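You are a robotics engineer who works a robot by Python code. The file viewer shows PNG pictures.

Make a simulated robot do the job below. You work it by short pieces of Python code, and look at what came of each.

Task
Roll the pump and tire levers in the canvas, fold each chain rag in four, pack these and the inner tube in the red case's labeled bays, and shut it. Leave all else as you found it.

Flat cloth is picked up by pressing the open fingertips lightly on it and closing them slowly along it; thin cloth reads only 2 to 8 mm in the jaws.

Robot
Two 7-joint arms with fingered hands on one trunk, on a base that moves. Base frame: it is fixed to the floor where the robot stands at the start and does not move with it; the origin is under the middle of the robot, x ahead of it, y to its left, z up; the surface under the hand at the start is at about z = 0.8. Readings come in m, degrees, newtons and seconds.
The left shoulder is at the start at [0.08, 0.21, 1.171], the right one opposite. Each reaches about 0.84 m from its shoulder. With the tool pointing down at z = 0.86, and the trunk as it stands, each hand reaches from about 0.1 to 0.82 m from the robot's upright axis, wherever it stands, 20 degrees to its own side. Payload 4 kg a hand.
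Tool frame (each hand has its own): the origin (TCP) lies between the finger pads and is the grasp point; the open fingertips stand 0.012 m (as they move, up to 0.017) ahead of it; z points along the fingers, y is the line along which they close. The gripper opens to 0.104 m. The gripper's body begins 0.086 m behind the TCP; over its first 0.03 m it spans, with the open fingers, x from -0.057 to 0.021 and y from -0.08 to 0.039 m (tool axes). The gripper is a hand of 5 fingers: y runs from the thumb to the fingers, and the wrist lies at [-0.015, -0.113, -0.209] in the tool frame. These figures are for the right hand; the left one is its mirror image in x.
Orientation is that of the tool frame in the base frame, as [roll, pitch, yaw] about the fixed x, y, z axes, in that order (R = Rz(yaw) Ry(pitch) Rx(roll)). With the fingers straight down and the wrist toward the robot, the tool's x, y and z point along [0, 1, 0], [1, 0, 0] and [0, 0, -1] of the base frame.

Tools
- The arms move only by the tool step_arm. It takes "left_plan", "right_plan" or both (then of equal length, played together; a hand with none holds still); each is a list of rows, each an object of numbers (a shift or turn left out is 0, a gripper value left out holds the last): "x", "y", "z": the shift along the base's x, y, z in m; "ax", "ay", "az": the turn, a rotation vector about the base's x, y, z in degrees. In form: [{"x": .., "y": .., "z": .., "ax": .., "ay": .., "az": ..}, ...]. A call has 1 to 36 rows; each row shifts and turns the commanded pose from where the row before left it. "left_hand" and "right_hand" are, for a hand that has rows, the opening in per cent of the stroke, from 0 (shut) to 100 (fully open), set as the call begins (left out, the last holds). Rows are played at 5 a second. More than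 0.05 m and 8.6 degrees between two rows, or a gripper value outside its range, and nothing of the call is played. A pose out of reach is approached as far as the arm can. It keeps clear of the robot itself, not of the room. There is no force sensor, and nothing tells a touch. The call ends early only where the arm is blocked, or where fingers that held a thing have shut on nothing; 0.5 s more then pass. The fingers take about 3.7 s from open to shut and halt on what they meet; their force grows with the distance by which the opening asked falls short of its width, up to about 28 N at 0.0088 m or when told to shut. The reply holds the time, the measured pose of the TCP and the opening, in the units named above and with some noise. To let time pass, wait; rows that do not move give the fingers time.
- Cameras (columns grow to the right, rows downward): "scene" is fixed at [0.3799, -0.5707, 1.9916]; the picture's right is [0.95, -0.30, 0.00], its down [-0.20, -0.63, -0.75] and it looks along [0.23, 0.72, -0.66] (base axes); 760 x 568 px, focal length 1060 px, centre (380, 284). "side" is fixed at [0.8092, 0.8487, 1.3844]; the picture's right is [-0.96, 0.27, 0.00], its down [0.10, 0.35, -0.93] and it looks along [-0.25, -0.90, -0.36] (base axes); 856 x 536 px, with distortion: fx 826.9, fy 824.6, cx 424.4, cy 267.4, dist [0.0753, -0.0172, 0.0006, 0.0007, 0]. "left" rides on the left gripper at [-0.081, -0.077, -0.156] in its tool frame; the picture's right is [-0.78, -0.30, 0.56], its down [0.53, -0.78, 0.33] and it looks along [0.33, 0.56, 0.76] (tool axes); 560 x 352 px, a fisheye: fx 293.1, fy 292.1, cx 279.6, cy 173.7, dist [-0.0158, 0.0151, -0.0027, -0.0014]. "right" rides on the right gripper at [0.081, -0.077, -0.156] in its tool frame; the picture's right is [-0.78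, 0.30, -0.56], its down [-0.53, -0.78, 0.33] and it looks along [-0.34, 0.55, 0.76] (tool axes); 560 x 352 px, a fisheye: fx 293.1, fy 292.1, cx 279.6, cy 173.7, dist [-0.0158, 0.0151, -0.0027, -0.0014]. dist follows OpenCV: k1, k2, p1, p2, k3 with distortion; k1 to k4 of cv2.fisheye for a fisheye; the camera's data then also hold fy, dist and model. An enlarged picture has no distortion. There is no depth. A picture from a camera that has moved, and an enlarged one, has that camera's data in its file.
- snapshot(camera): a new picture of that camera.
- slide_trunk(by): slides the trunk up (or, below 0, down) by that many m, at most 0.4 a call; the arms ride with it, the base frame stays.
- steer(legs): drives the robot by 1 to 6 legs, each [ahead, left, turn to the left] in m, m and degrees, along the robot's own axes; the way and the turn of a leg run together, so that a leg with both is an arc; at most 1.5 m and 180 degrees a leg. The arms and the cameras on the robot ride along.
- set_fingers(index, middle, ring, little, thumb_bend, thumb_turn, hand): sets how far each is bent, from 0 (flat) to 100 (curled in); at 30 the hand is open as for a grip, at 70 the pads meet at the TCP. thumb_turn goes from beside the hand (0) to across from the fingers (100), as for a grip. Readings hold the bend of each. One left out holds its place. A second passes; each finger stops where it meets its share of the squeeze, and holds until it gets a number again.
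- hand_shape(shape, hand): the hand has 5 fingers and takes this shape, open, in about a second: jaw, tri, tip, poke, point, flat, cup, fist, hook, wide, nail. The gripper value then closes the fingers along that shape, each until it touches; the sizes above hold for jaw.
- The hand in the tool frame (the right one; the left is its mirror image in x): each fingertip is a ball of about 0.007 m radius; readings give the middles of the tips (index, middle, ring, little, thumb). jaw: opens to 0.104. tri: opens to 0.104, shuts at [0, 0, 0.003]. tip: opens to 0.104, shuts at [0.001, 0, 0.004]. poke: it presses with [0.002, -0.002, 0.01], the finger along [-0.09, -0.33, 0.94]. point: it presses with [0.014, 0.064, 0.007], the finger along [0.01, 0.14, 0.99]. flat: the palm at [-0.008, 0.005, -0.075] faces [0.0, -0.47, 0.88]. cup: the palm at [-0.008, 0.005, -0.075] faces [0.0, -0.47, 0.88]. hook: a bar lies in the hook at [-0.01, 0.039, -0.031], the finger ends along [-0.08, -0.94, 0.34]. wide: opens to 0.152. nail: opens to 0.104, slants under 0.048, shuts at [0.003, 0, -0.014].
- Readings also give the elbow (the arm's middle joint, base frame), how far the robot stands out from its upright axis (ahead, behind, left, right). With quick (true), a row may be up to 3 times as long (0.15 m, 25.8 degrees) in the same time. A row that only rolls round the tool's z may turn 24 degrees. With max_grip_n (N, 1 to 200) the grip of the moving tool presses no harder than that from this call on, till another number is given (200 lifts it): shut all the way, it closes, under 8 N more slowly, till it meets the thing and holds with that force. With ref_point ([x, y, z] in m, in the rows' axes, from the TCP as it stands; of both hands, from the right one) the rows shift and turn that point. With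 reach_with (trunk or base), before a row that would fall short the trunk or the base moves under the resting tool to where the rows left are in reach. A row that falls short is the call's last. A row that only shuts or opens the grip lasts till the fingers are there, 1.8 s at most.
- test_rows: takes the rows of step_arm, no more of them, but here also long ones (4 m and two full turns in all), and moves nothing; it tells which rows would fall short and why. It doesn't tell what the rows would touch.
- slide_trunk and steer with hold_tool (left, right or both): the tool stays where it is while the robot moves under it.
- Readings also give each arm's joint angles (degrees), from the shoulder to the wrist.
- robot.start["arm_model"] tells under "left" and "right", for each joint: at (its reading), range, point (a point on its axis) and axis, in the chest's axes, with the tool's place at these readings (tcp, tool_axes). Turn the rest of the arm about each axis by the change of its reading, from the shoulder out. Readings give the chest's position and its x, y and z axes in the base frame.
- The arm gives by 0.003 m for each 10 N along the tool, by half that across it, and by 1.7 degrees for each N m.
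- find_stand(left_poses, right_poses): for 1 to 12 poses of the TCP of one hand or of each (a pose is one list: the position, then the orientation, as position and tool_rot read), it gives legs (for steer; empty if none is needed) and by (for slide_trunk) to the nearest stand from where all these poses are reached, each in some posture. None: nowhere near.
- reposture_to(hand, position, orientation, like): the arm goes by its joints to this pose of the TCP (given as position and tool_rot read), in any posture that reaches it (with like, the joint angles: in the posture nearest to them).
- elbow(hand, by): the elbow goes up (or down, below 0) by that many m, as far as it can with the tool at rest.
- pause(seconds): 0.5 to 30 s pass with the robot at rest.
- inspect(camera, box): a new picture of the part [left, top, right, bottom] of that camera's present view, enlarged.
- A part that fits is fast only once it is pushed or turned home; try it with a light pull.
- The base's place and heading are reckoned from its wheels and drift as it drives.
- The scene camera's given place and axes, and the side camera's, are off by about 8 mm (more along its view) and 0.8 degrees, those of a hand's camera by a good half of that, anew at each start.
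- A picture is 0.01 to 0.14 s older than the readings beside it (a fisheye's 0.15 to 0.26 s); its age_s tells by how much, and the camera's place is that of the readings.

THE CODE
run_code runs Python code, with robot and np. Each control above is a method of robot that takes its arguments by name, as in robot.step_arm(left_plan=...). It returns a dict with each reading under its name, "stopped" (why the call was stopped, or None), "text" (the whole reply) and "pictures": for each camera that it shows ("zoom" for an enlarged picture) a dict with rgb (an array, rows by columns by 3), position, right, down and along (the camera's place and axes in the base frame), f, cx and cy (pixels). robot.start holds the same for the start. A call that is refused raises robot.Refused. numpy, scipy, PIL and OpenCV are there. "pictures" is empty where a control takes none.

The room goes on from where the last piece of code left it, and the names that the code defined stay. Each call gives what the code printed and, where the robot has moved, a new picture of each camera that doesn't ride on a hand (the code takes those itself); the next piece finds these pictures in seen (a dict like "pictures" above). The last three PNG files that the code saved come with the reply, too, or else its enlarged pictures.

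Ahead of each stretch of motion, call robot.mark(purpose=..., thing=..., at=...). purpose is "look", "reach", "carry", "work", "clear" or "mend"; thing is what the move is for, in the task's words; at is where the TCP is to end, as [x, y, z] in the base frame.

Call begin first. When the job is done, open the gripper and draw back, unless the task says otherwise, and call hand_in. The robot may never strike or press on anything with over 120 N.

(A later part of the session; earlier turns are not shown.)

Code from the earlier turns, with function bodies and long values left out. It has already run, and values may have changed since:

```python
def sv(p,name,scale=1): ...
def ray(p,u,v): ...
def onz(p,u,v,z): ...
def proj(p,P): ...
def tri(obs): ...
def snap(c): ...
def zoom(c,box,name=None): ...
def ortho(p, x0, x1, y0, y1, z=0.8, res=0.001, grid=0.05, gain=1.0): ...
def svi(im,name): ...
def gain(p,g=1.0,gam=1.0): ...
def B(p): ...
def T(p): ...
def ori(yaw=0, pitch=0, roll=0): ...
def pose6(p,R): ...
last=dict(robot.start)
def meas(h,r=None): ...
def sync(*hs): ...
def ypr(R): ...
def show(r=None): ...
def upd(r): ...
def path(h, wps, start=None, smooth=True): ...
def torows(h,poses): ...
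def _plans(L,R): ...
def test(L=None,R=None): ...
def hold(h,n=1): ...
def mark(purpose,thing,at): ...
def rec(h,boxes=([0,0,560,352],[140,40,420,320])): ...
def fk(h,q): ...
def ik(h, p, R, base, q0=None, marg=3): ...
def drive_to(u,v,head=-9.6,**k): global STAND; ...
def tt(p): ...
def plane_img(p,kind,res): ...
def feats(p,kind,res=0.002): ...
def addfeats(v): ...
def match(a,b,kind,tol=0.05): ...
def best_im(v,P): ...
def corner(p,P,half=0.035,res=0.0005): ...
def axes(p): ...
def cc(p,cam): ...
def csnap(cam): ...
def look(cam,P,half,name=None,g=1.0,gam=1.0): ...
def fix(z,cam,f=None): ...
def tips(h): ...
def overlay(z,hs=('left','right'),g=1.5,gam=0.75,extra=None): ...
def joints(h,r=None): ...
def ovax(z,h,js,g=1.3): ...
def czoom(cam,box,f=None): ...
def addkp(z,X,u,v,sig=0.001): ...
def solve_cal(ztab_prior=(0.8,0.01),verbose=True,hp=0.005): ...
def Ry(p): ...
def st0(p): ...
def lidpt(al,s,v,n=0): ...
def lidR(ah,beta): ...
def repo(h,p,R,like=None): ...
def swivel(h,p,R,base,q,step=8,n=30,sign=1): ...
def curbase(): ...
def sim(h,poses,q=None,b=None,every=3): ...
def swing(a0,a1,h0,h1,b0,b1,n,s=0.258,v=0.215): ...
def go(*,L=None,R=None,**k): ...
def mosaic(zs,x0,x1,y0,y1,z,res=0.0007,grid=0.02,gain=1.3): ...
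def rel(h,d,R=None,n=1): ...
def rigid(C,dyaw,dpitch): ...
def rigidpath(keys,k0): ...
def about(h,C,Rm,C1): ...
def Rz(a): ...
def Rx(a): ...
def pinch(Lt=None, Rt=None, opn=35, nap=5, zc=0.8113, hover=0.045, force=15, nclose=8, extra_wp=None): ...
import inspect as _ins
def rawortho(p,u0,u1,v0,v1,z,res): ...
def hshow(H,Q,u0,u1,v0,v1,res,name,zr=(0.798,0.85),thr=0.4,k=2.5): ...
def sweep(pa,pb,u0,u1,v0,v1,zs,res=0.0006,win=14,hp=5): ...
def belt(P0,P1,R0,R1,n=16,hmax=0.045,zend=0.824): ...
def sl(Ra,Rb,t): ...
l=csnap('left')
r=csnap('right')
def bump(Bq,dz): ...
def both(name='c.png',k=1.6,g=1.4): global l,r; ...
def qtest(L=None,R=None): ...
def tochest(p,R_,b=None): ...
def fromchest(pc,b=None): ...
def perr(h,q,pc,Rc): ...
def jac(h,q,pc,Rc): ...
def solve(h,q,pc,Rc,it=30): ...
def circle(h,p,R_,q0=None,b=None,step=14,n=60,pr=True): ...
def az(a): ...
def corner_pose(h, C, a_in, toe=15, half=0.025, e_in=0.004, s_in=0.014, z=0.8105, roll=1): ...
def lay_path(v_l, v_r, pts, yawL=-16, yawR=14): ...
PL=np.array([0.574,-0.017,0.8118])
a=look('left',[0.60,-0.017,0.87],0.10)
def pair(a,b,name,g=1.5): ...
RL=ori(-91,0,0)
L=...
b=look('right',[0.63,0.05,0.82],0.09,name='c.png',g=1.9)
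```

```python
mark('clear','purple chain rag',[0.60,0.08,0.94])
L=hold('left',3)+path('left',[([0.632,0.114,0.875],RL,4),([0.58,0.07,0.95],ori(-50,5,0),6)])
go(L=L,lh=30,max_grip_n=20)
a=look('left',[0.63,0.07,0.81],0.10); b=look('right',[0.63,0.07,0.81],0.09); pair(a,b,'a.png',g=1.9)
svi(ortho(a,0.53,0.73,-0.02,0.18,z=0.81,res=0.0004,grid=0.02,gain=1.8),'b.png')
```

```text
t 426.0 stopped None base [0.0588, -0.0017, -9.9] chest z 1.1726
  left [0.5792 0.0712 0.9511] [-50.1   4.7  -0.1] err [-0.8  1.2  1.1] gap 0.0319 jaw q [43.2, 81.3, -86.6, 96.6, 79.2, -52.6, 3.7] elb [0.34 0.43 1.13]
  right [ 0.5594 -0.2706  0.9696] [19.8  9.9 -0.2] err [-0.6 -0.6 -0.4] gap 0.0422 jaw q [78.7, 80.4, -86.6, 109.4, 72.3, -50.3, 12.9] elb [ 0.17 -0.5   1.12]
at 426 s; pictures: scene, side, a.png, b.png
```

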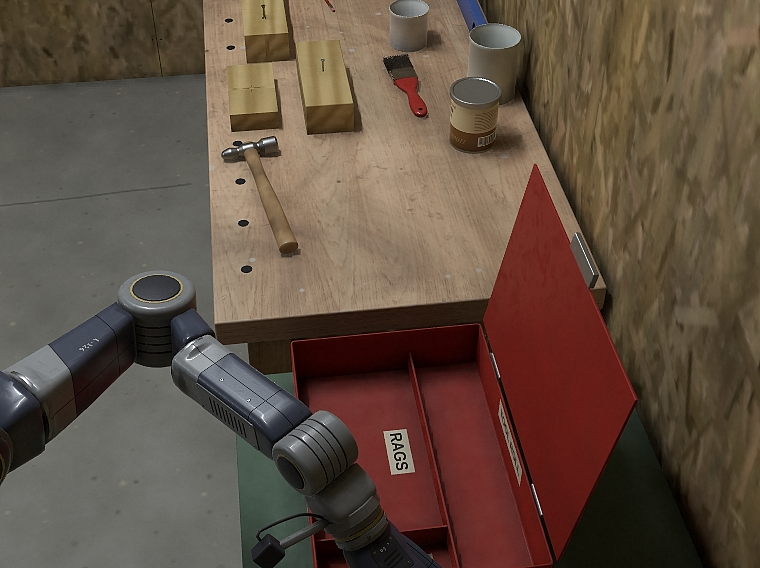

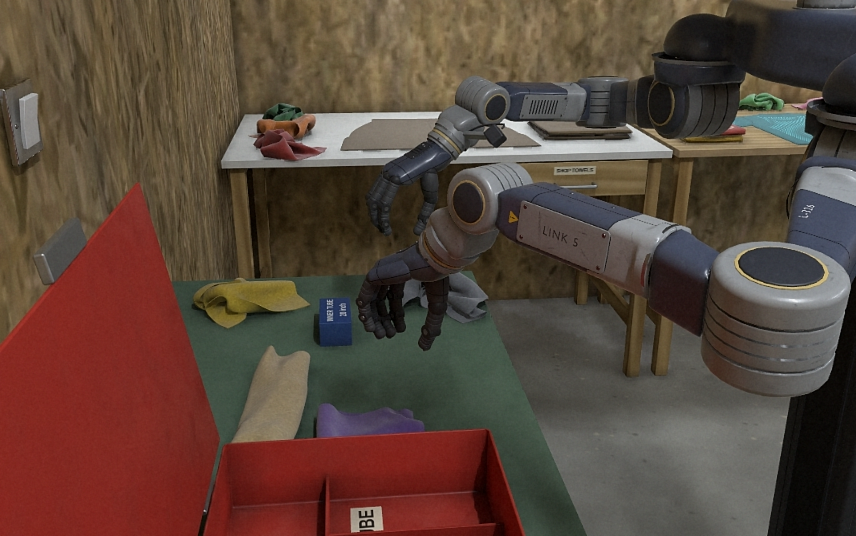

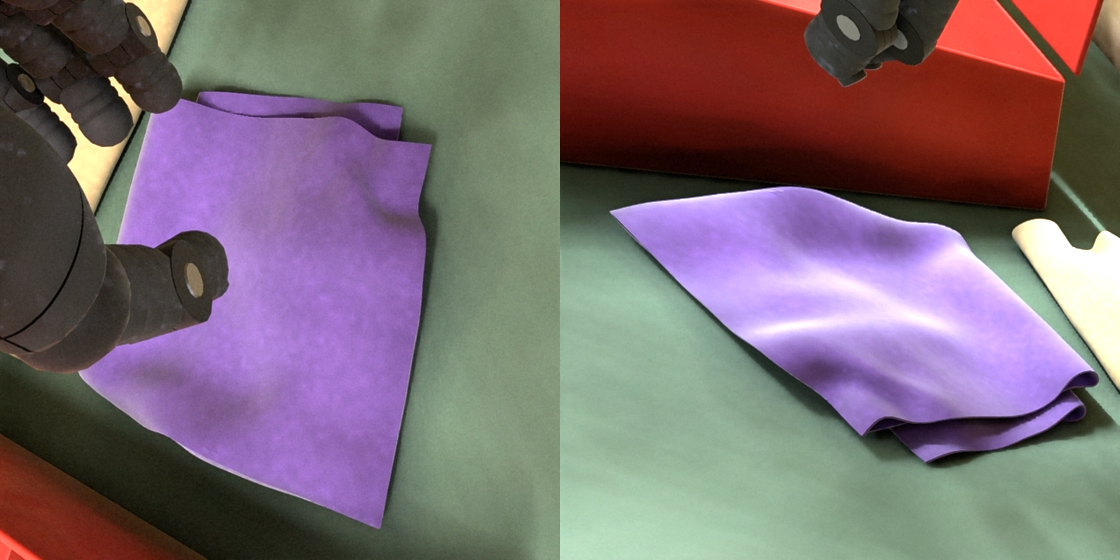

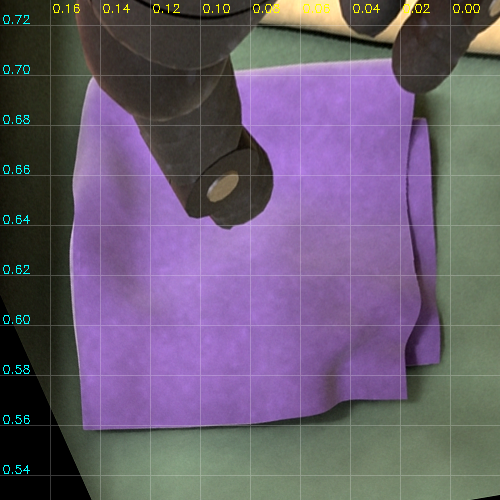

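```python
g_s=look('side',[0.48,-0.36,0.82],0.085,name='a.png',g=1.8)
g_l=look('left',[0.48,-0.36,0.82],0.12,name='b.png',g=1.6)
both('c.png',k=1.3)
```

```text
at 426 s; pictures: a.png, b.png, c.png
```

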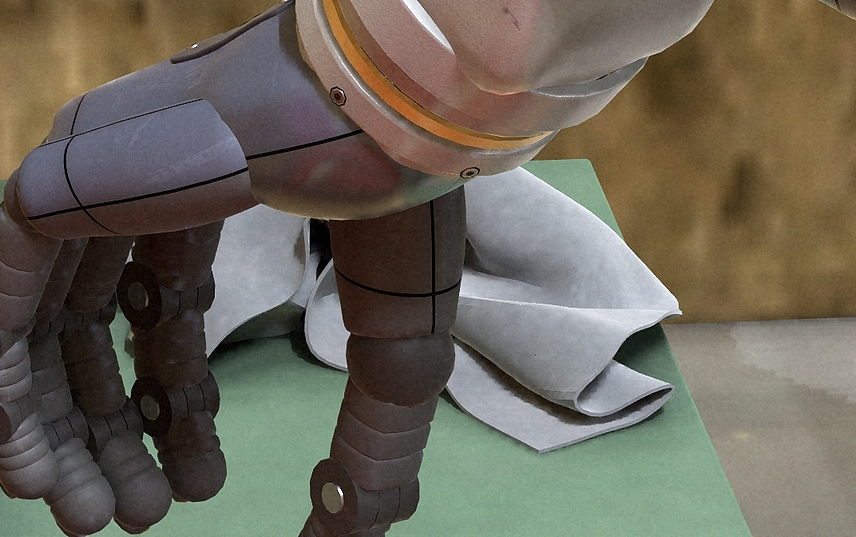

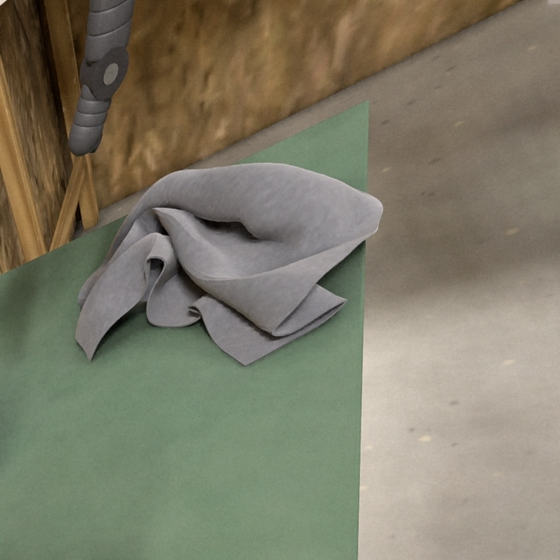

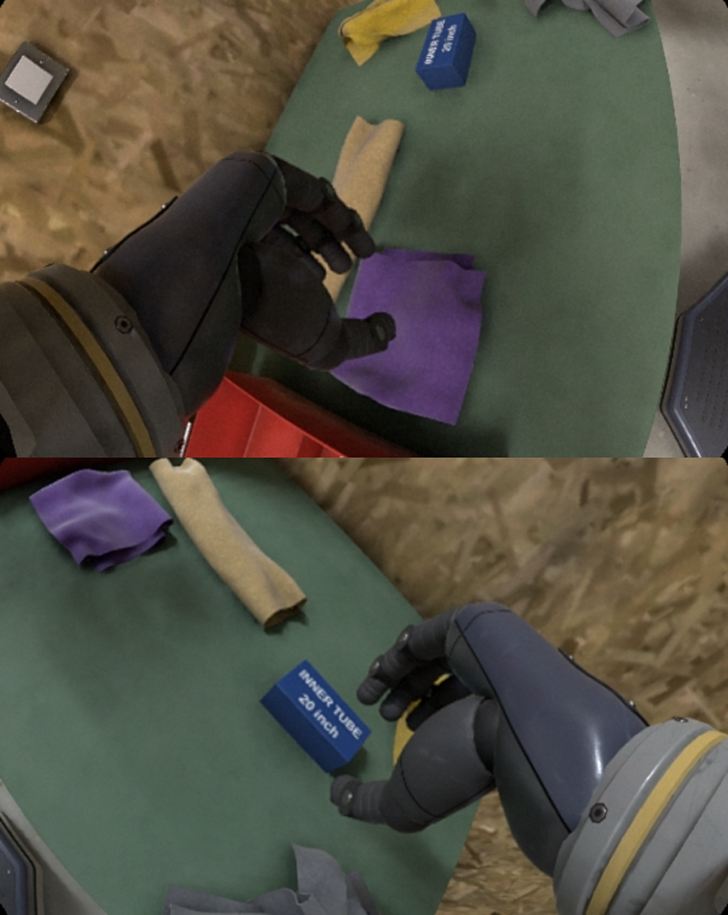

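```python
g_s0=None
for nm,a_,b_ in [('B',(246,366),(541,453)),('fold',(346,299),(673,386)),('loop',(276,336),(585,413)),('tipR',(381,207),(682,312))]:
    print(nm,tri([(g_l,*a_),(g_s,*b_)]))
for nm,a_ in [('A',(91,361)),('A2',(77,338)),('S',(200,320)),('B',(246,366))]:
    print(nm,np.round(onz(g_l,*a_,0.802),3))
for b_ in [(0.058,0.007,1.173,-0.3),(0.03,-0.10,1.173,-20),(0.05,0.0,1.173,-35),(0.08,0.08,1.173,-45)]:
  for yaw in (-60,-90):
    o=circle('right',[0.465,-0.285,0.812],ori(yaw,0,1),q0=[30,50,-90,90,20,-90,90],b=b_,pr=False)
    ok=[(np.round(q).astype(int).tolist(),round(m.min()),np.round(e,2).tolist()) for q,m,e in o if m.min()>8 and q[2]<-20]
    print(b_,yaw,len(ok),ok[:1],ok[-1:])
```

```text
B (array([ 0.4592, -0.267 ,  0.7985]), array([0.002, 0.002]))
fold (array([ 0.4146, -0.2922,  0.8069]), array([0.002, 0.002]))
loop (array([ 0.445 , -0.2762,  0.8071]), array([0.0026, 0.0026]))
tipR (array([ 0.3954, -0.3904,  0.7899]), array([0.0048, 0.0048]))
A [ 0.562 -0.318  0.802]
A2 [ 0.578 -0.353  0.802]
S [ 0.49  -0.324  0.802]
B [ 0.461 -0.264  0.802]
(0.058, 0.007, 1.173, -0.3) -60 13 [([68, 48, -103, 112, 10, -104, 100], 11, [0.2, -0.42, 0.98])] [([71, 36, -97, 112, -1, -105, 88], 10, [0.17, -0.38, 0.93])]
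(0.058, 0.007, 1.173, -0.3) -90 3 [([44, 82, -117, 101, 59, -98, 155], 17, [0.34, -0.42, 1.14])] [([30, 100, -136, 101, 77, -77, 164], 8, [0.38, -0.36, 1.24])]
(0.03, -0.1, 1.173, -20) -60 7 [([7, 61, -92, 86, 28, -104, 117], 11, [0.25, -0.46, 1.03])] [([-12, 30, -40, 85, -19, -106, 82], 9, [0.17, -0.36, 0.91])]
(0.03, -0.1, 1.173, -20) -90 4 [([-16, 96, -137, 70, 96, -81, 153], 10, [0.32, -0.36, 1.22])] [([-4, 75, -102, 70, 59, -105, 147], 10, [0.3, -0.42, 1.1])]
(0.05, 0.0, 1.173, -35) -60 9 [([6, 56, -83, 81, 18, -95, 96], 20, [0.17, -0.39, 1.0])] [([2, 45, -67, 81, 4, -97, 85], 18, [0.15, -0.36, 0.96])]
(0.05, 0.0, 1.173, -35) -90 4 [([-13, 90, -126, 66, 79, -83, 139], 21, [0.26, -0.34, 1.19])] [([-6, 68, -90, 66, 40, -103, 127], 12, [0.22, -0.37, 1.06])]
(0.08, 0.08, 1.173, -45) -60 8 [([7, 58, -83, 78, 21, -85, 87], 30, [0.13, -0.34, 1.01])] [([2, 44, -62, 78, 4, -88, 73], 27, [0.11, -0.28, 0.95])]
(0.08, 0.08, 1.173, -45) -90 8 [([-7, 59, -74, 64, 20, -101, 108], 14, [0.17, -0.3, 1.01])] [([-5, 69, -92, 64, 39, -96, 118], 19, [0.19, -0.32, 1.07])]
at 426 s; pictures: none, as the robot has not moved
```

```python
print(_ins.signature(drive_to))
mark('reach','grey chain rag',[0.54,-0.11,0.95])
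drive_to(0.02,-0.17)
g_l=look('left',[0.49,-0.36,0.82],0.12,name='a.png',g=1.6)
g_r=look('right',[0.49,-0.36,0.82],0.14,name='b.png',g=1.6)
both('c.png',k=1.3)
```

```text
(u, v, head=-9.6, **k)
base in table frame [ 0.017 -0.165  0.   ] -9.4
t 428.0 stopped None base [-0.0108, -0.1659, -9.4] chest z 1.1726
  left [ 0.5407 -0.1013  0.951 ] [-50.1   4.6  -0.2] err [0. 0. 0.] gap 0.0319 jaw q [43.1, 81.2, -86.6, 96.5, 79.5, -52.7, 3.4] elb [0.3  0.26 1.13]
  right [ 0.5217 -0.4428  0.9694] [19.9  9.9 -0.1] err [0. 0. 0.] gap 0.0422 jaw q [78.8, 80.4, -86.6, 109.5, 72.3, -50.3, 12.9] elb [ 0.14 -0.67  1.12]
at 428 s; pictures: scene, side, a.png, b.png, c.png
```

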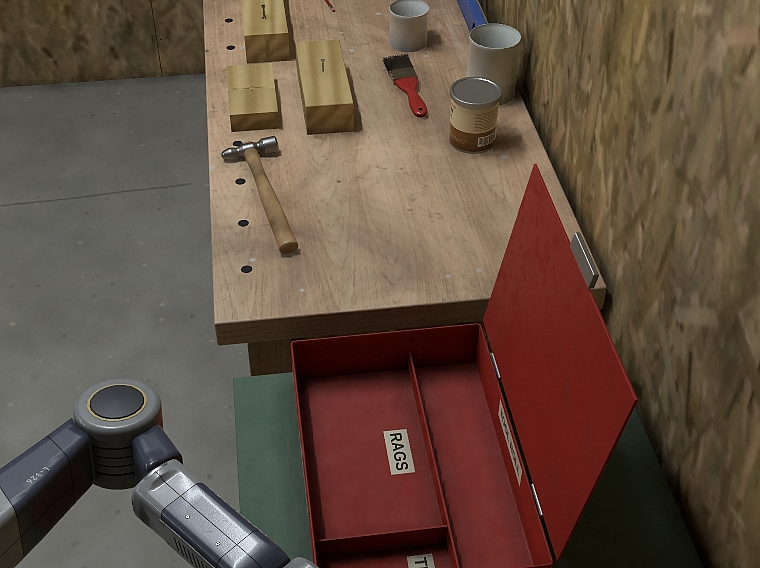

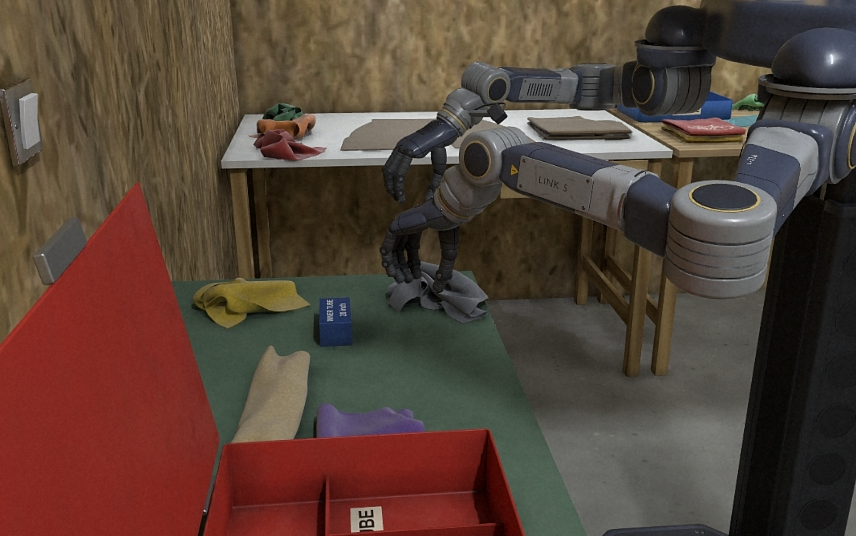

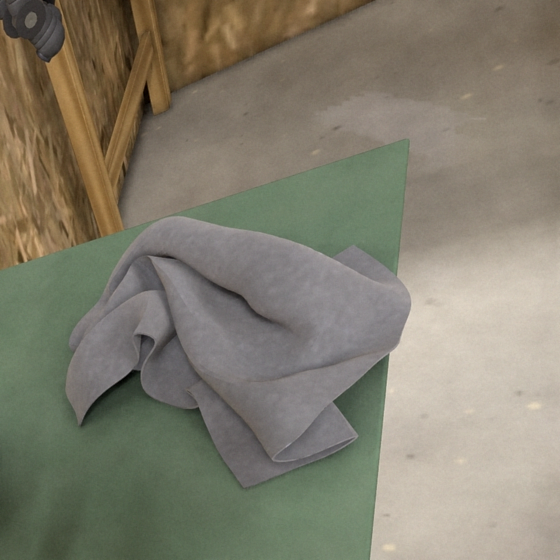

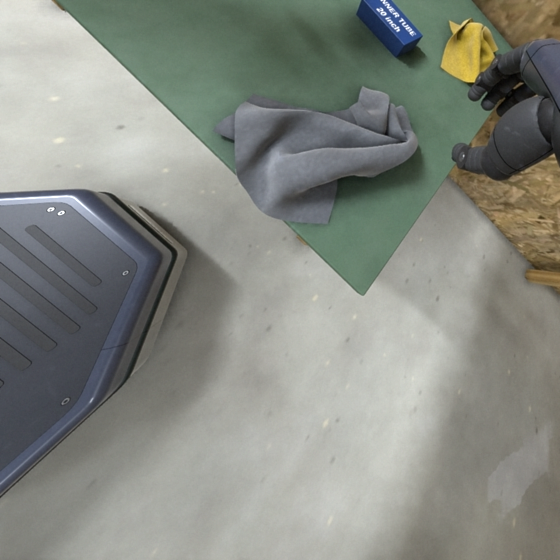

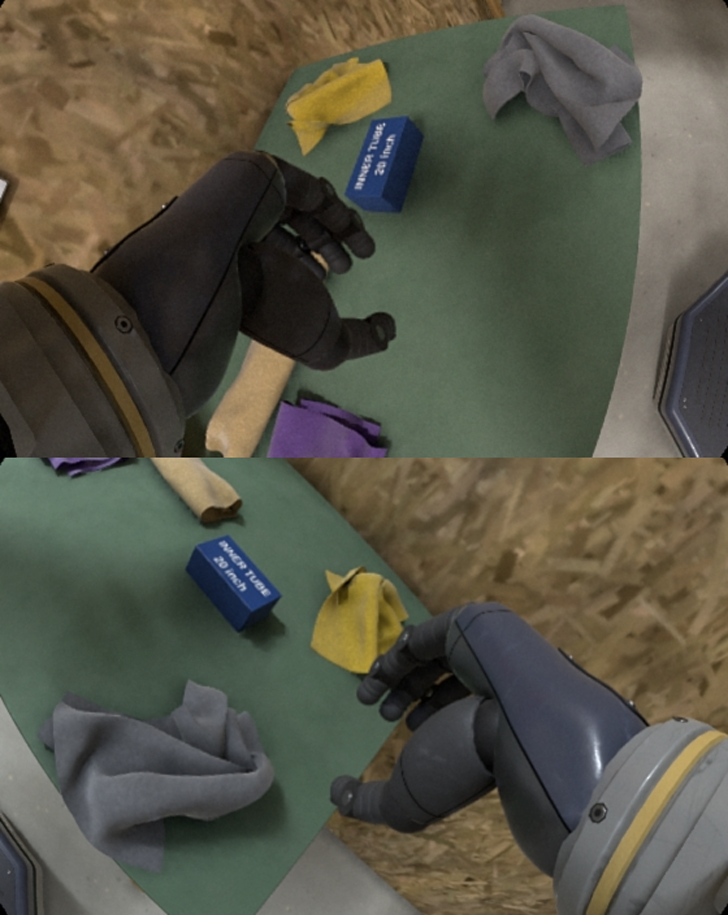

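```python
g_r1=look('right',[0.53,-0.37,0.83],0.07,g=1.9)
g_l1=look('left',[0.53,-0.37,0.83],0.07,g=1.9)
pair(g_l1,g_r1,'a.png',g=1.9)
r=csnap('right')
svi(np.hstack([ortho(g_l,0.36,0.62,-0.50,-0.24,z=0.815,res=0.0005,grid=0.02,gain=1.7),ortho(r,0.36,0.62,-0.50,-0.24,z=0.815,res=0.0005,grid=0.02,gain=1.7)]),'b.png')
g_r2=look('right',[0.46,-0.35,0.82],0.05,g=1.9,name='c.png')
```

```text
at 428 s; pictures: a.png, b.png, c.png
```

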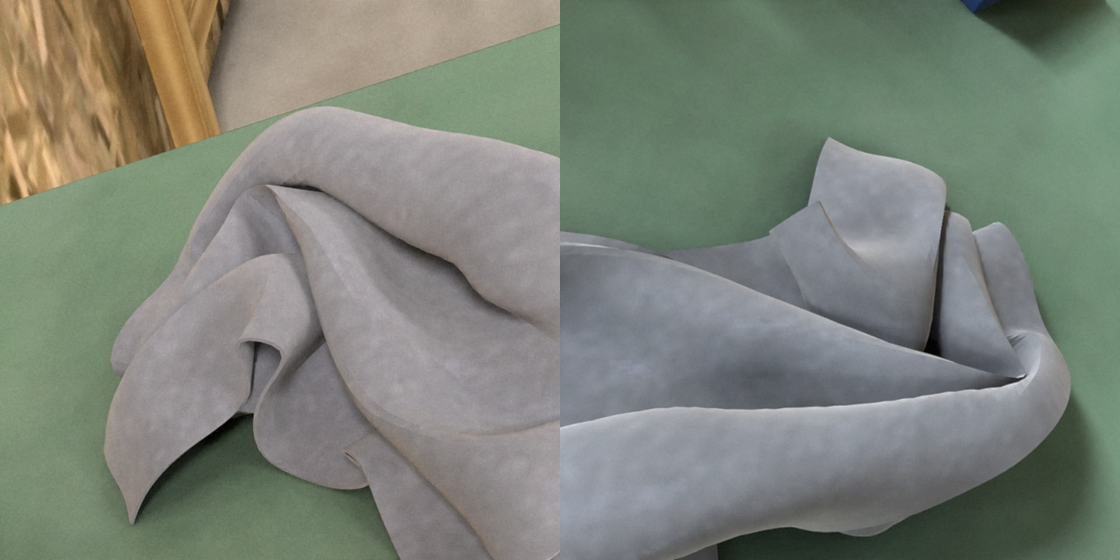

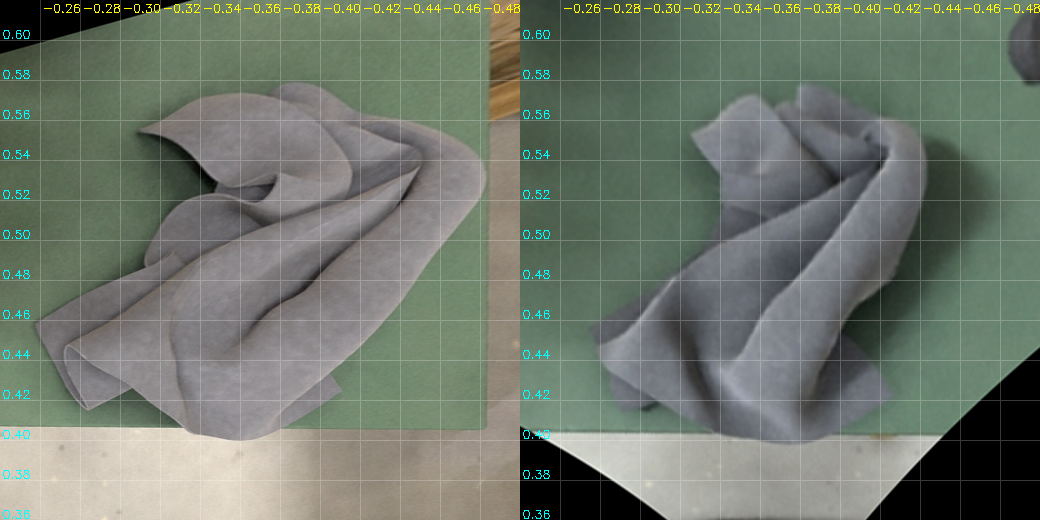

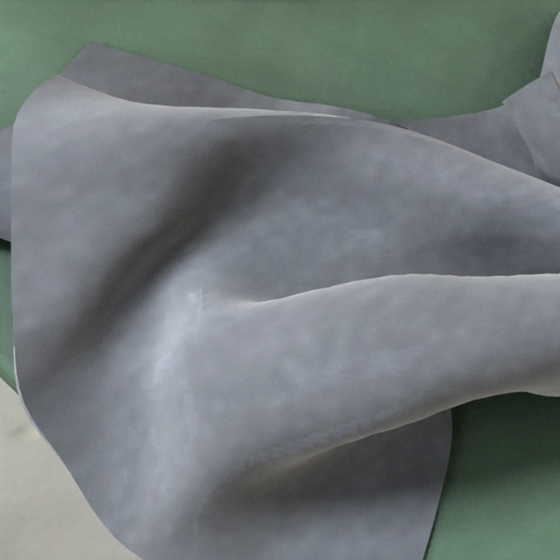

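```python
r=csnap('right')
g_r3=look('right',[0.44,-0.40,0.81],0.035,g=1.9)
g_l3=look('left',[0.44,-0.40,0.81],0.06,g=1.9)
pair(g_l3,g_r3,'a.png',g=1.9)
zs=np.arange(0.798,0.875,0.0015)
H1,Q1=sweep(g_l,r,0.38,0.60,-0.48,-0.24,zs,res=0.0008,win=12,hp=6)
hshow(H1,Q1,0.38,0.60,-0.48,-0.24,0.0008,'b.png',zr=(0.8,0.87),thr=0.4,k=2.6)
print('C',np.round(onz(g_l,355,245,0.802),4))
```

```text
C [ 0.4243 -0.4246  0.802 ]
at 428 s; pictures: a.png, b.png
```

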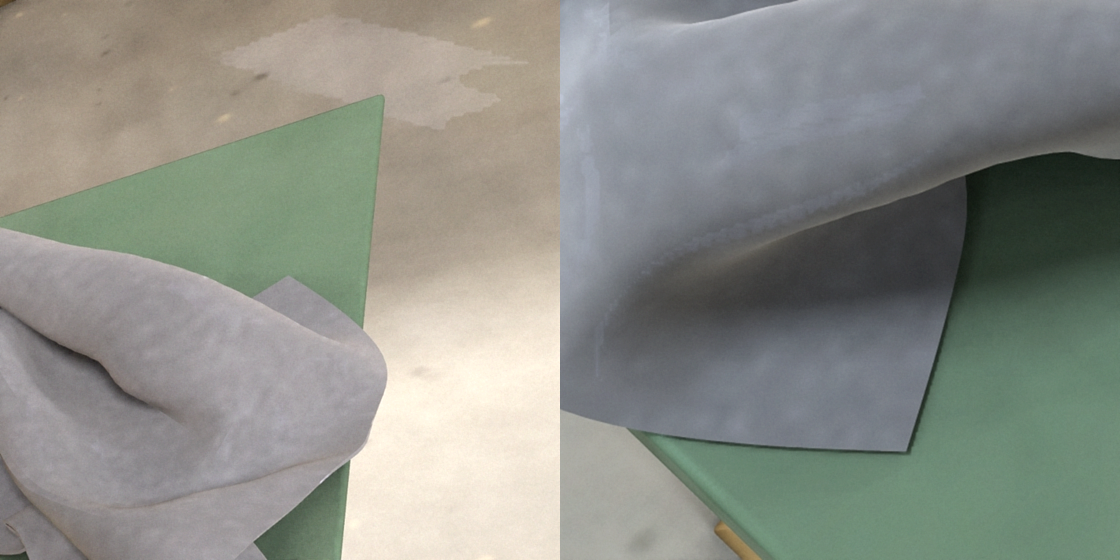

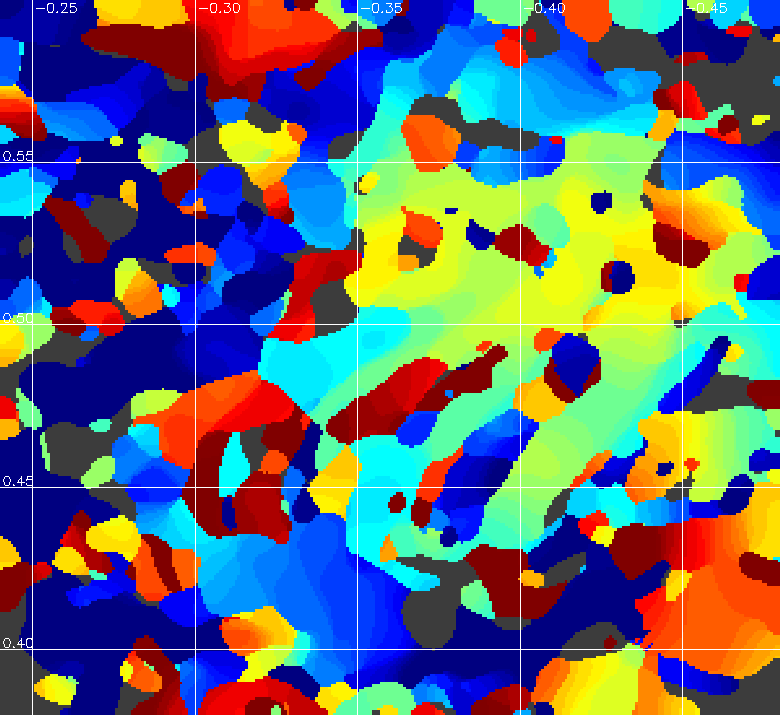

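```python
svi(np.hstack([ortho(g_l3,0.38,0.50,-0.47,-0.35,z=0.8005,res=0.00025,grid=0.01,gain=1.8),ortho(g_r3,0.38,0.50,-0.47,-0.35,z=0.8005,res=0.00025,grid=0.01,gain=1.8)]),'a.png')
print('C',tri([(g_l3,289,276),(g_r3,349,451)]))
for b_ in [None,(-0.05,-0.20,1.173,0.2)]:
    print(b_)
    o=circle('right',[0.40,-0.41,0.808],ori(30,33,0),b=b_,pr=False)
    for q,m,e in o[::2]:
        if m.min()>3: print('  ',np.round(q).astype(int),round(m.min()),np.round(e,2))
```

```text
C (array([ 0.4251, -0.4297,  0.7978]), array([0.0001, 0.0001]))
None
   [ -65   28  136  108 -130  102   83] 11 [ 0.15 -0.24  0.91]
(-0.05, -0.2, 1.173, 0.2)
   [  93   63 -131  103   59    7   -9] 14 [ 0.   -0.68  1.05]
   [  95   60 -129  103   28    4   19] 12 [-0.01 -0.67  1.03]
   [  97   58 -128  103   -3    4   48] 10 [-0.02 -0.67  1.02]
   [  99   56 -127  103  -33    5   77] 8 [-0.03 -0.66  1.02]
   [ 102   53 -125  103  -64    8  104] 5 [-0.04 -0.65  1.  ]
   [ -97   14  137  103 -121   74  100] 10 [ 0.   -0.33  0.88]
   [ -68   26  122  103 -132   86   90] 25 [ 0.07 -0.27  0.91]
   [ -47   45  123  103 -151  100   73] 13 [ 0.16 -0.24  0.97]
   [  89   66 -133  103   74   11  -21] 14 [ 0.02 -0.69  1.06]
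at 428 s; pictures: a.png
```

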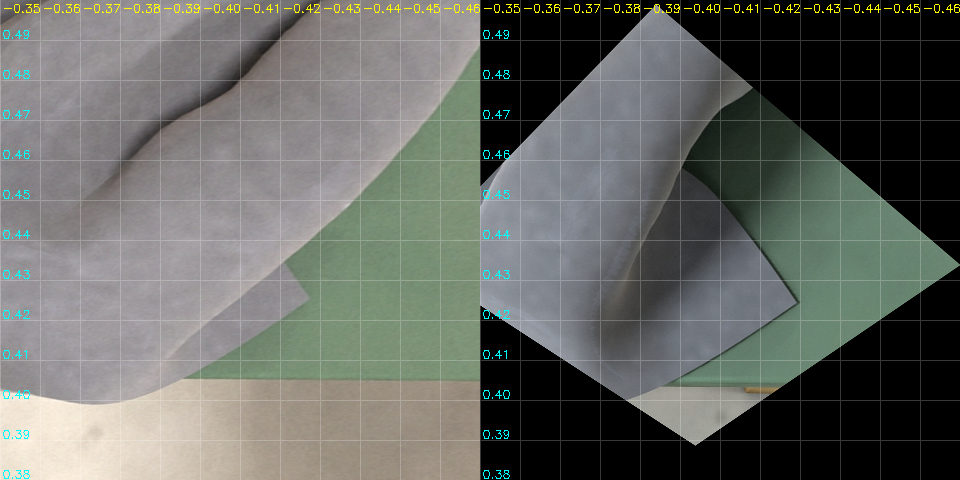

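```python
print('tip',tri([(g_l1,133,524),(g_r1,269,137)]))
print('kink',tri([(g_l1,240,343),(g_r1,261,202)]))
print('top',tri([(g_l1,282,348),(g_r1,210,234)]))
def epi_curve(pa,ptsa,pb,ptsb):
    # match each point of curve a to polyline b by least ray distance
    out=[]
    dense=np.concatenate([np.linspace(ptsb[i],ptsb[i+1],12) for i in range(len(ptsb)-1)])
    for p in ptsa:
        res=[tri([(pa,*p),(pb,*q)]) for q in dense]
        k=int(np.argmin([x[1].max() for x in res]))
        out.append((np.round(res[k][0],4),round(float(res[k][1].max()),4)))
    return out
for o_ in epi_curve(g_l1,[(150,490),(175,460),(205,435),(235,415)],g_r1,[(269,137),(258,165),(251,200),(250,210)]): print('near edge',o_)
for o_ in epi_curve(g_l1,[(120,490),(106,460),(110,410),(125,372)],g_r1,[(269,137),(290,150),(350,162),(385,185),(384,230)]): print('far edge',o_)
zs=np.arange(0.798,0.875,0.0015)
H1,Q1=sweep(g_l1,g_r1,0.50,0.60,-0.42,-0.29,zs,res=0.0004,win=14,hp=8)
hshow(H1,Q1,0.50,0.60,-0.42,-0.29,0.0004,'b.png',zr=(0.8,0.85),thr=0.4,k=2.2)
```

```text
tip (array([ 0.5624, -0.3216,  0.7981]), array([0.0002, 0.0002]))
kink (array([ 0.5219, -0.3484,  0.8434]), array([0.0002, 0.0002]))
top (array([ 0.5094, -0.3472,  0.8385]), array([0.0014, 0.0014]))
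near edge (array([ 0.554 , -0.3262,  0.809 ]), 0.0001)
near edge (array([ 0.5449, -0.3313,  0.8161]), 0.0001)
near edge (array([ 0.5362, -0.338 ,  0.8181]), 0.0001)
near edge (array([ 0.5287, -0.3435,  0.8193]), 0.0011)
far edge (array([ 0.5686, -0.3349,  0.8007]), 0.0002)
far edge (array([ 0.584 , -0.3608,  0.7881]), 0.0)
far edge (array([ 0.5733, -0.3599,  0.8137]), 0.0005)
far edge (array([ 0.5643, -0.362 ,  0.8278]), 0.0002)
at 428 s; pictures: b.png
```

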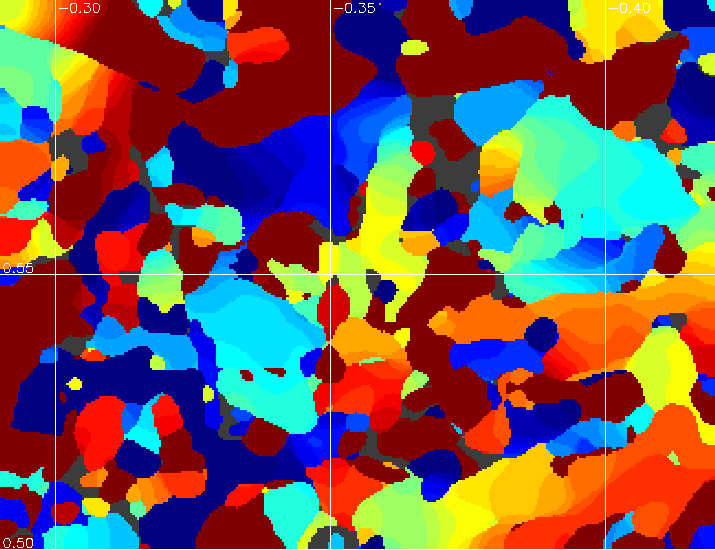

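```python
PA=np.array([0.5555,-0.340,0.8225])
for yaw in (-28,-40):
    RA=ori(yaw,22,0)
    L=path('left',[(PA+[-0.01,0.02,0.06],RA,10),(PA,RA,5)])
    R=path('right',[([0.50,-0.57,1.0],ori(50,15,0),8)]); R=R+[R[-1]]*7
    qtest(L,R); sim('left',L,every=5); sim('right',R,every=8)
```

```text
every row is in reach
   4 [ 0.542 -0.245  0.924] [ 20.  74. -91.  94.  40. -52.  47.] elb [0.36 0.16 1.09] wr [ 0.42 -0.14  1.1 ]
   9 [ 0.546 -0.32   0.883] [  4.  63. -90.  85.   9. -58.  71.] elb [0.36 0.08 1.04] wr [ 0.39 -0.22  1.03]
   14 [ 0.555 -0.34   0.823] [ -2.  58. -91.  73.   2. -51.  76.] elb [0.35 0.05 1.01] wr [ 0.4  -0.24  0.97]
   7 [ 0.5  -0.57  1.  ] [ 83.  77. -73.  76. 118. -76. -61.] elb [ 0.11 -0.67  1.1 ] wr [ 0.4  -0.71  1.17]
   14 [ 0.5  -0.57  1.  ] [ 83.  77. -73.  76. 118. -76. -61.] elb [ 0.11 -0.67  1.1 ] wr [ 0.4  -0.71  1.17]
every row is in reach
   4 [ 0.542 -0.245  0.924] [ 22.  74. -90.  93.  47. -47.  37.] elb [0.36 0.17 1.09] wr [ 0.44 -0.12  1.1 ]
   9 [ 0.546 -0.32   0.883] [  9.  62. -89.  85.  17. -45.  55.] elb [0.35 0.1  1.03] wr [ 0.41 -0.19  1.03]
   14 [ 0.555 -0.34   0.823] [  4.  56. -89.  73.   9. -37.  59.] elb [0.34 0.08 1.01] wr [ 0.42 -0.21  0.97]
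   7 [ 0.5  -0.57  1.  ] [ 83.  77. -73.  76. 118. -76. -61.] elb [ 0.11 -0.67  1.1 ] wr [ 0.4  -0.71  1.17]
   14 [ 0.5  -0.57  1.  ] [ 83.  77. -73.  76. 118. -76. -61.] elb [ 0.11 -0.67  1.1 ] wr [ 0.4  -0.71  1.17]
at 428 s; pictures: scene, side
```

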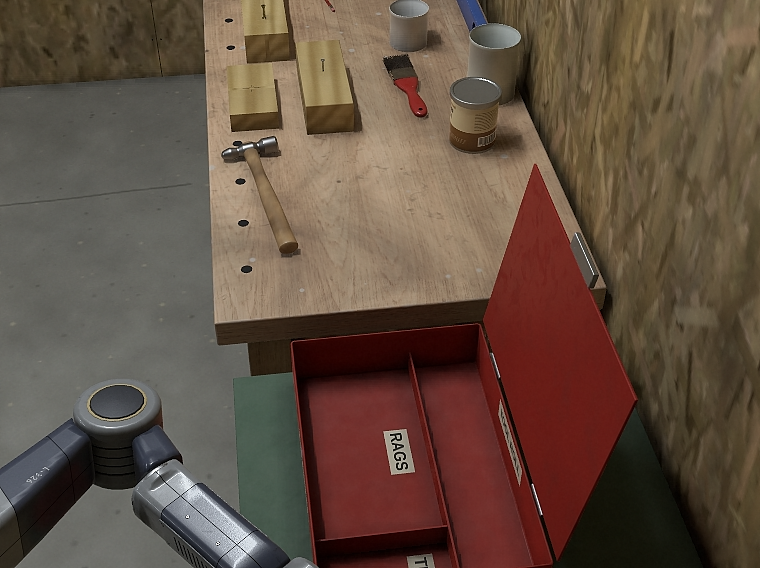

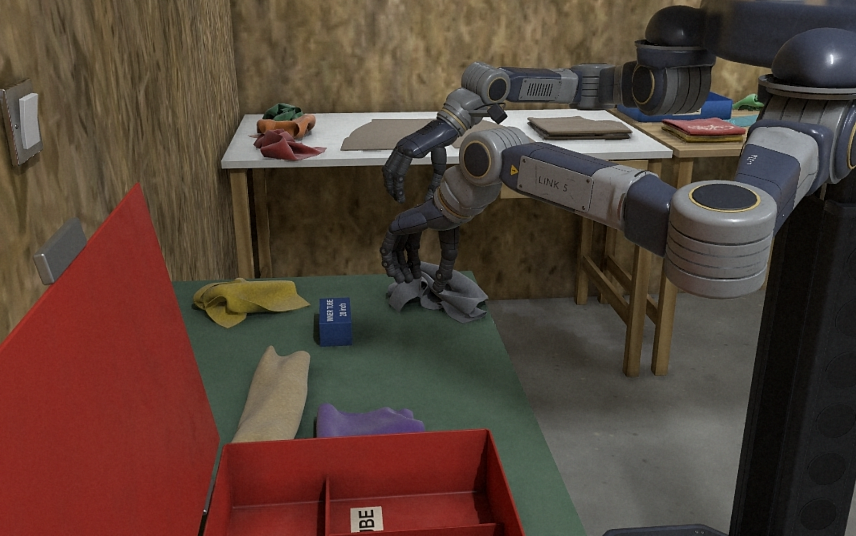

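```python
RA=ori(-30,22,0)
L=path('left',[(PA+[-0.012,0.022,0.055],RA,10),(PA+[-0.006,0.008,0.008],RA,4),(PA,RA,2)])
R=path('right',[([0.52,-0.52,1.0],ori(35,15,0),8)]); R=R+[R[-1]]*8
mark('reach','grey chain rag',PA)
go(L=L,R=R,lh=37,max_grip_n=20)
a=look('left',PA,0.05); b=look('right',PA,0.06); pair(a,b,'a.png',g=1.8)
```

```text
t 431.6 stopped None base [-0.0108, -0.166, -9.4] chest z 1.1721
  left [ 0.5555 -0.3391  0.8227] [-30.   21.8   0.3] err [0.  0.9 0.2] gap 0.0375 jaw q [-0.5, 56.8, -89.4, 74.1, 2.0, -49.3, 72.3] elb [0.35 0.06 1.01]
  right [ 0.5205 -0.5195  0.9997] [35.  14.9 -0.2] err [ 0.5  0.5 -0.3] gap 0.0422 jaw q [85.1, 76.8, -76.7, 93.3, 104.3, -58.8, -34.7] elb [ 0.11 -0.67  1.1 ]
at 432 s; pictures: scene, side, a.png
```

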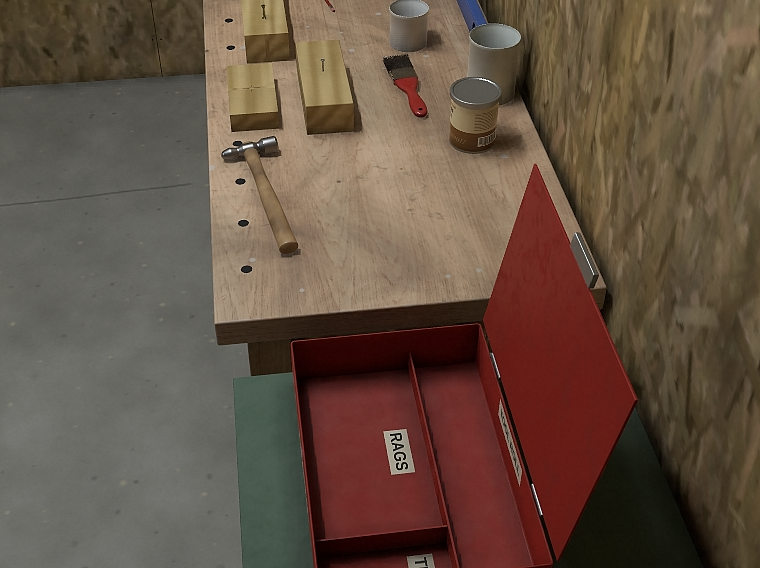

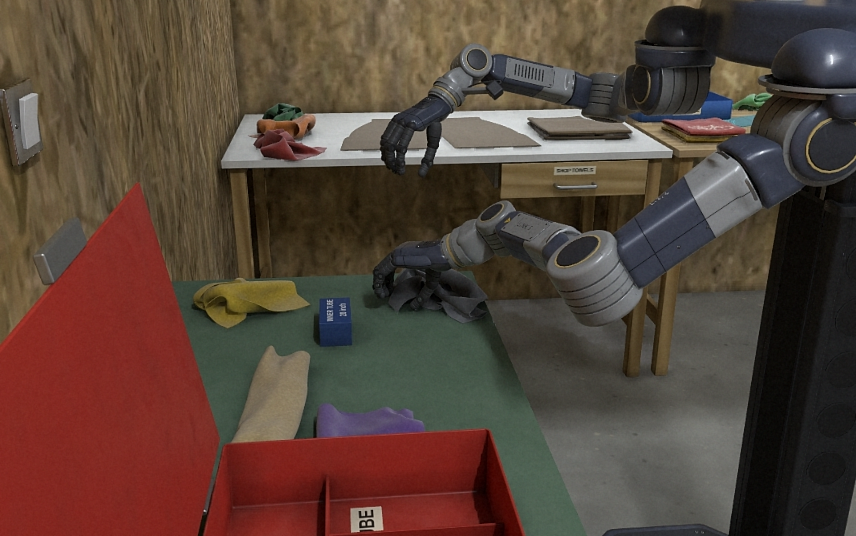

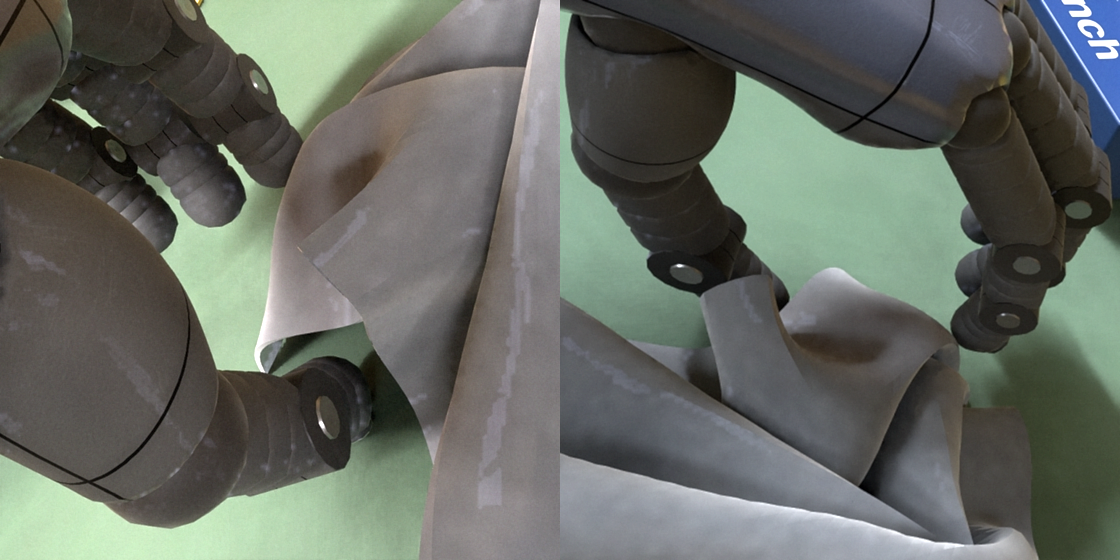

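```python
go(L=path('left',[(PA+[0.0,-0.003,-0.003],RA,4)])+[(PA+[0,-0.003,-0.003],RA)]*6,lh=0,max_grip_n=7.5)
a=look('left',PA,0.05); b=look('right',PA,0.06); pair(a,b,'a.png',g=1.8)
mark('carry','grey chain rag',[0.56,-0.25,0.95])
go(L=path('left',[([0.56,-0.325,0.875],ori(-28,20,0),5)]),lh=0,max_grip_n=15)
a=look('left',[0.56,-0.33,0.865],0.06); b=look('right',[0.55,-0.34,0.85],0.08); pair(a,b,'b.png',g=1.8)
```

```text
t 434.0 stopped None base [-0.0108, -0.1659, -9.4] chest z 1.1721
  left [ 0.5557 -0.342   0.8192] [-30.   21.8   0.3] err [ 0.2  1.  -0.3] gap 0.0 jaw q [-1.3, 56.5, -89.1, 73.1, 1.5, -49.0, 72.7] elb [0.35 0.06 1.01]
  right [ 0.5206 -0.5194  0.9996] [35.  14.9 -0.2] err [ 0.6  0.6 -0.4] gap 0.0422 jaw q [85.1, 76.8, -76.7, 93.2, 104.3, -58.8, -34.7] elb [ 0.11 -0.67  1.1 ]
t 435.4 stopped None base [-0.0108, -0.166, -9.4] chest z 1.1719
  left [ 0.5596 -0.324   0.8745] [-27.9  19.9  -0.1] err [-0.4  1.  -0.5] gap 0.0 jaw q [1.9, 62.3, -86.6, 80.7, 11.6, -56.7, 67.1] elb [0.36 0.07 1.03]
  right [ 0.5206 -0.5194  0.9997] [35.  14.9 -0.2] err [ 0.6  0.6 -0.3] gap 0.0422 jaw q [85.1, 76.8, -76.7, 93.2, 104.4, -58.8, -34.7] elb [ 0.11 -0.67  1.1 ]
at 436 s; pictures: scene, side, a.png, b.png
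```

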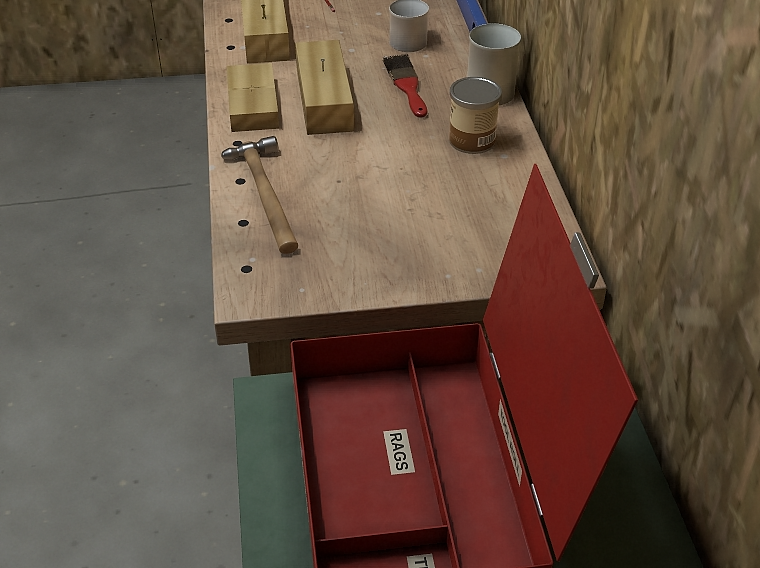

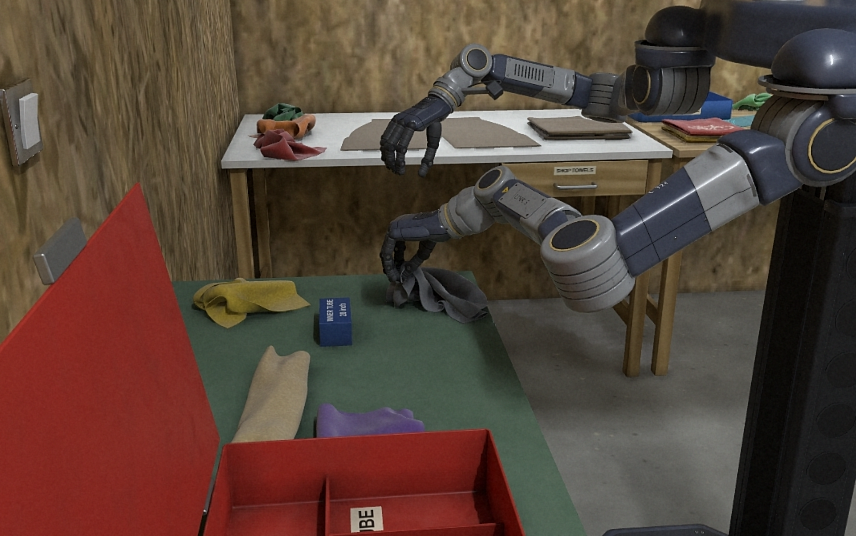

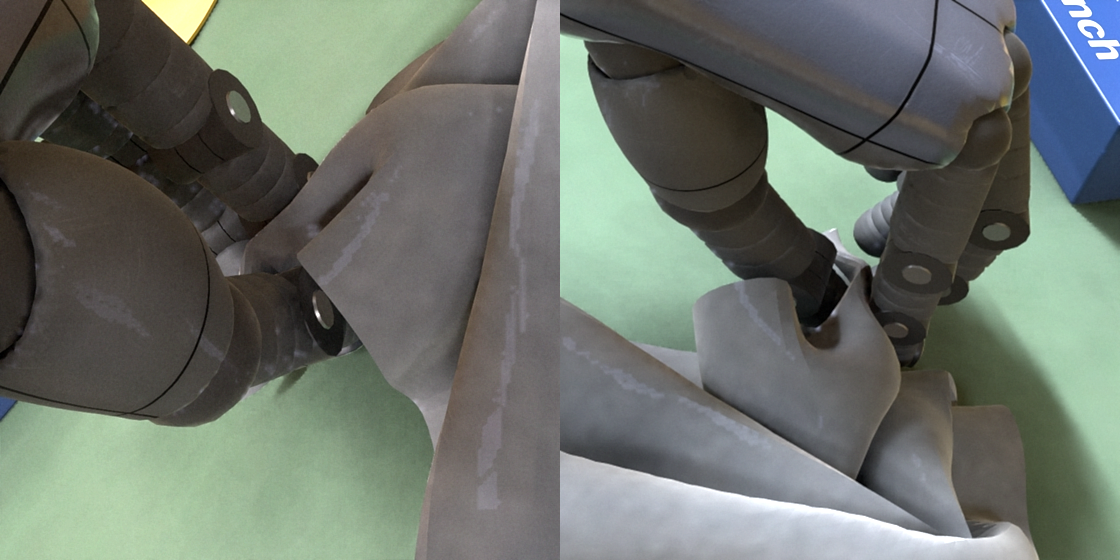

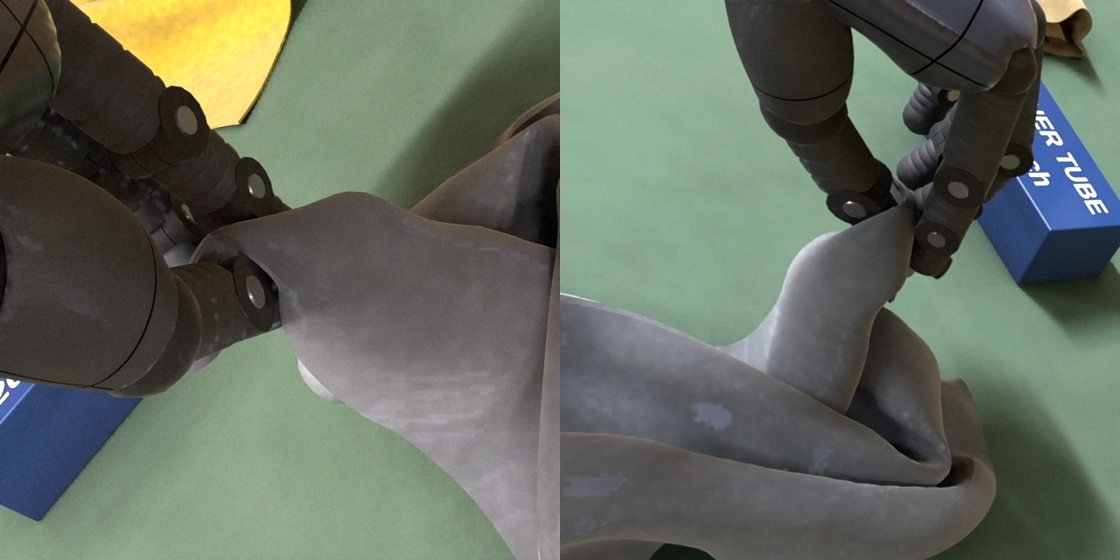

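```python
L=path('left',[([0.575,-0.25,0.96],ori(-28,18,0),6),([0.58,-0.17,1.02],ori(-28,18,0),5)])
go(L=L)
both('c.png',k=1.4)
g_r=look('right',[0.52,-0.28,0.86],0.15,name='a.png',g=1.7)
g_s=look('side',[0.53,-0.27,0.90],0.15,name='b.png',g=1.7)
```

```text
t 438.3 stopped None base [-0.0108, -0.1659, -9.4] chest z 1.1724
  left [ 0.5808 -0.169   1.0203] [-28.   18.2  -0.2] err [0.8 1.  0.3] gap 0.0 jaw q [29.4, 78.0, -77.1, 100.5, 43.1, -62.5, 45.3] elb [0.34 0.2  1.11]
  right [ 0.5207 -0.5195  0.9995] [35.  14.9 -0.2] err [ 0.7  0.5 -0.5] gap 0.0422 jaw q [85.1, 76.7, -76.7, 93.1, 104.4, -58.8, -34.9] elb [ 0.1  -0.67  1.1 ]
at 440 s; pictures: scene, side, c.png, a.png, b.png
```

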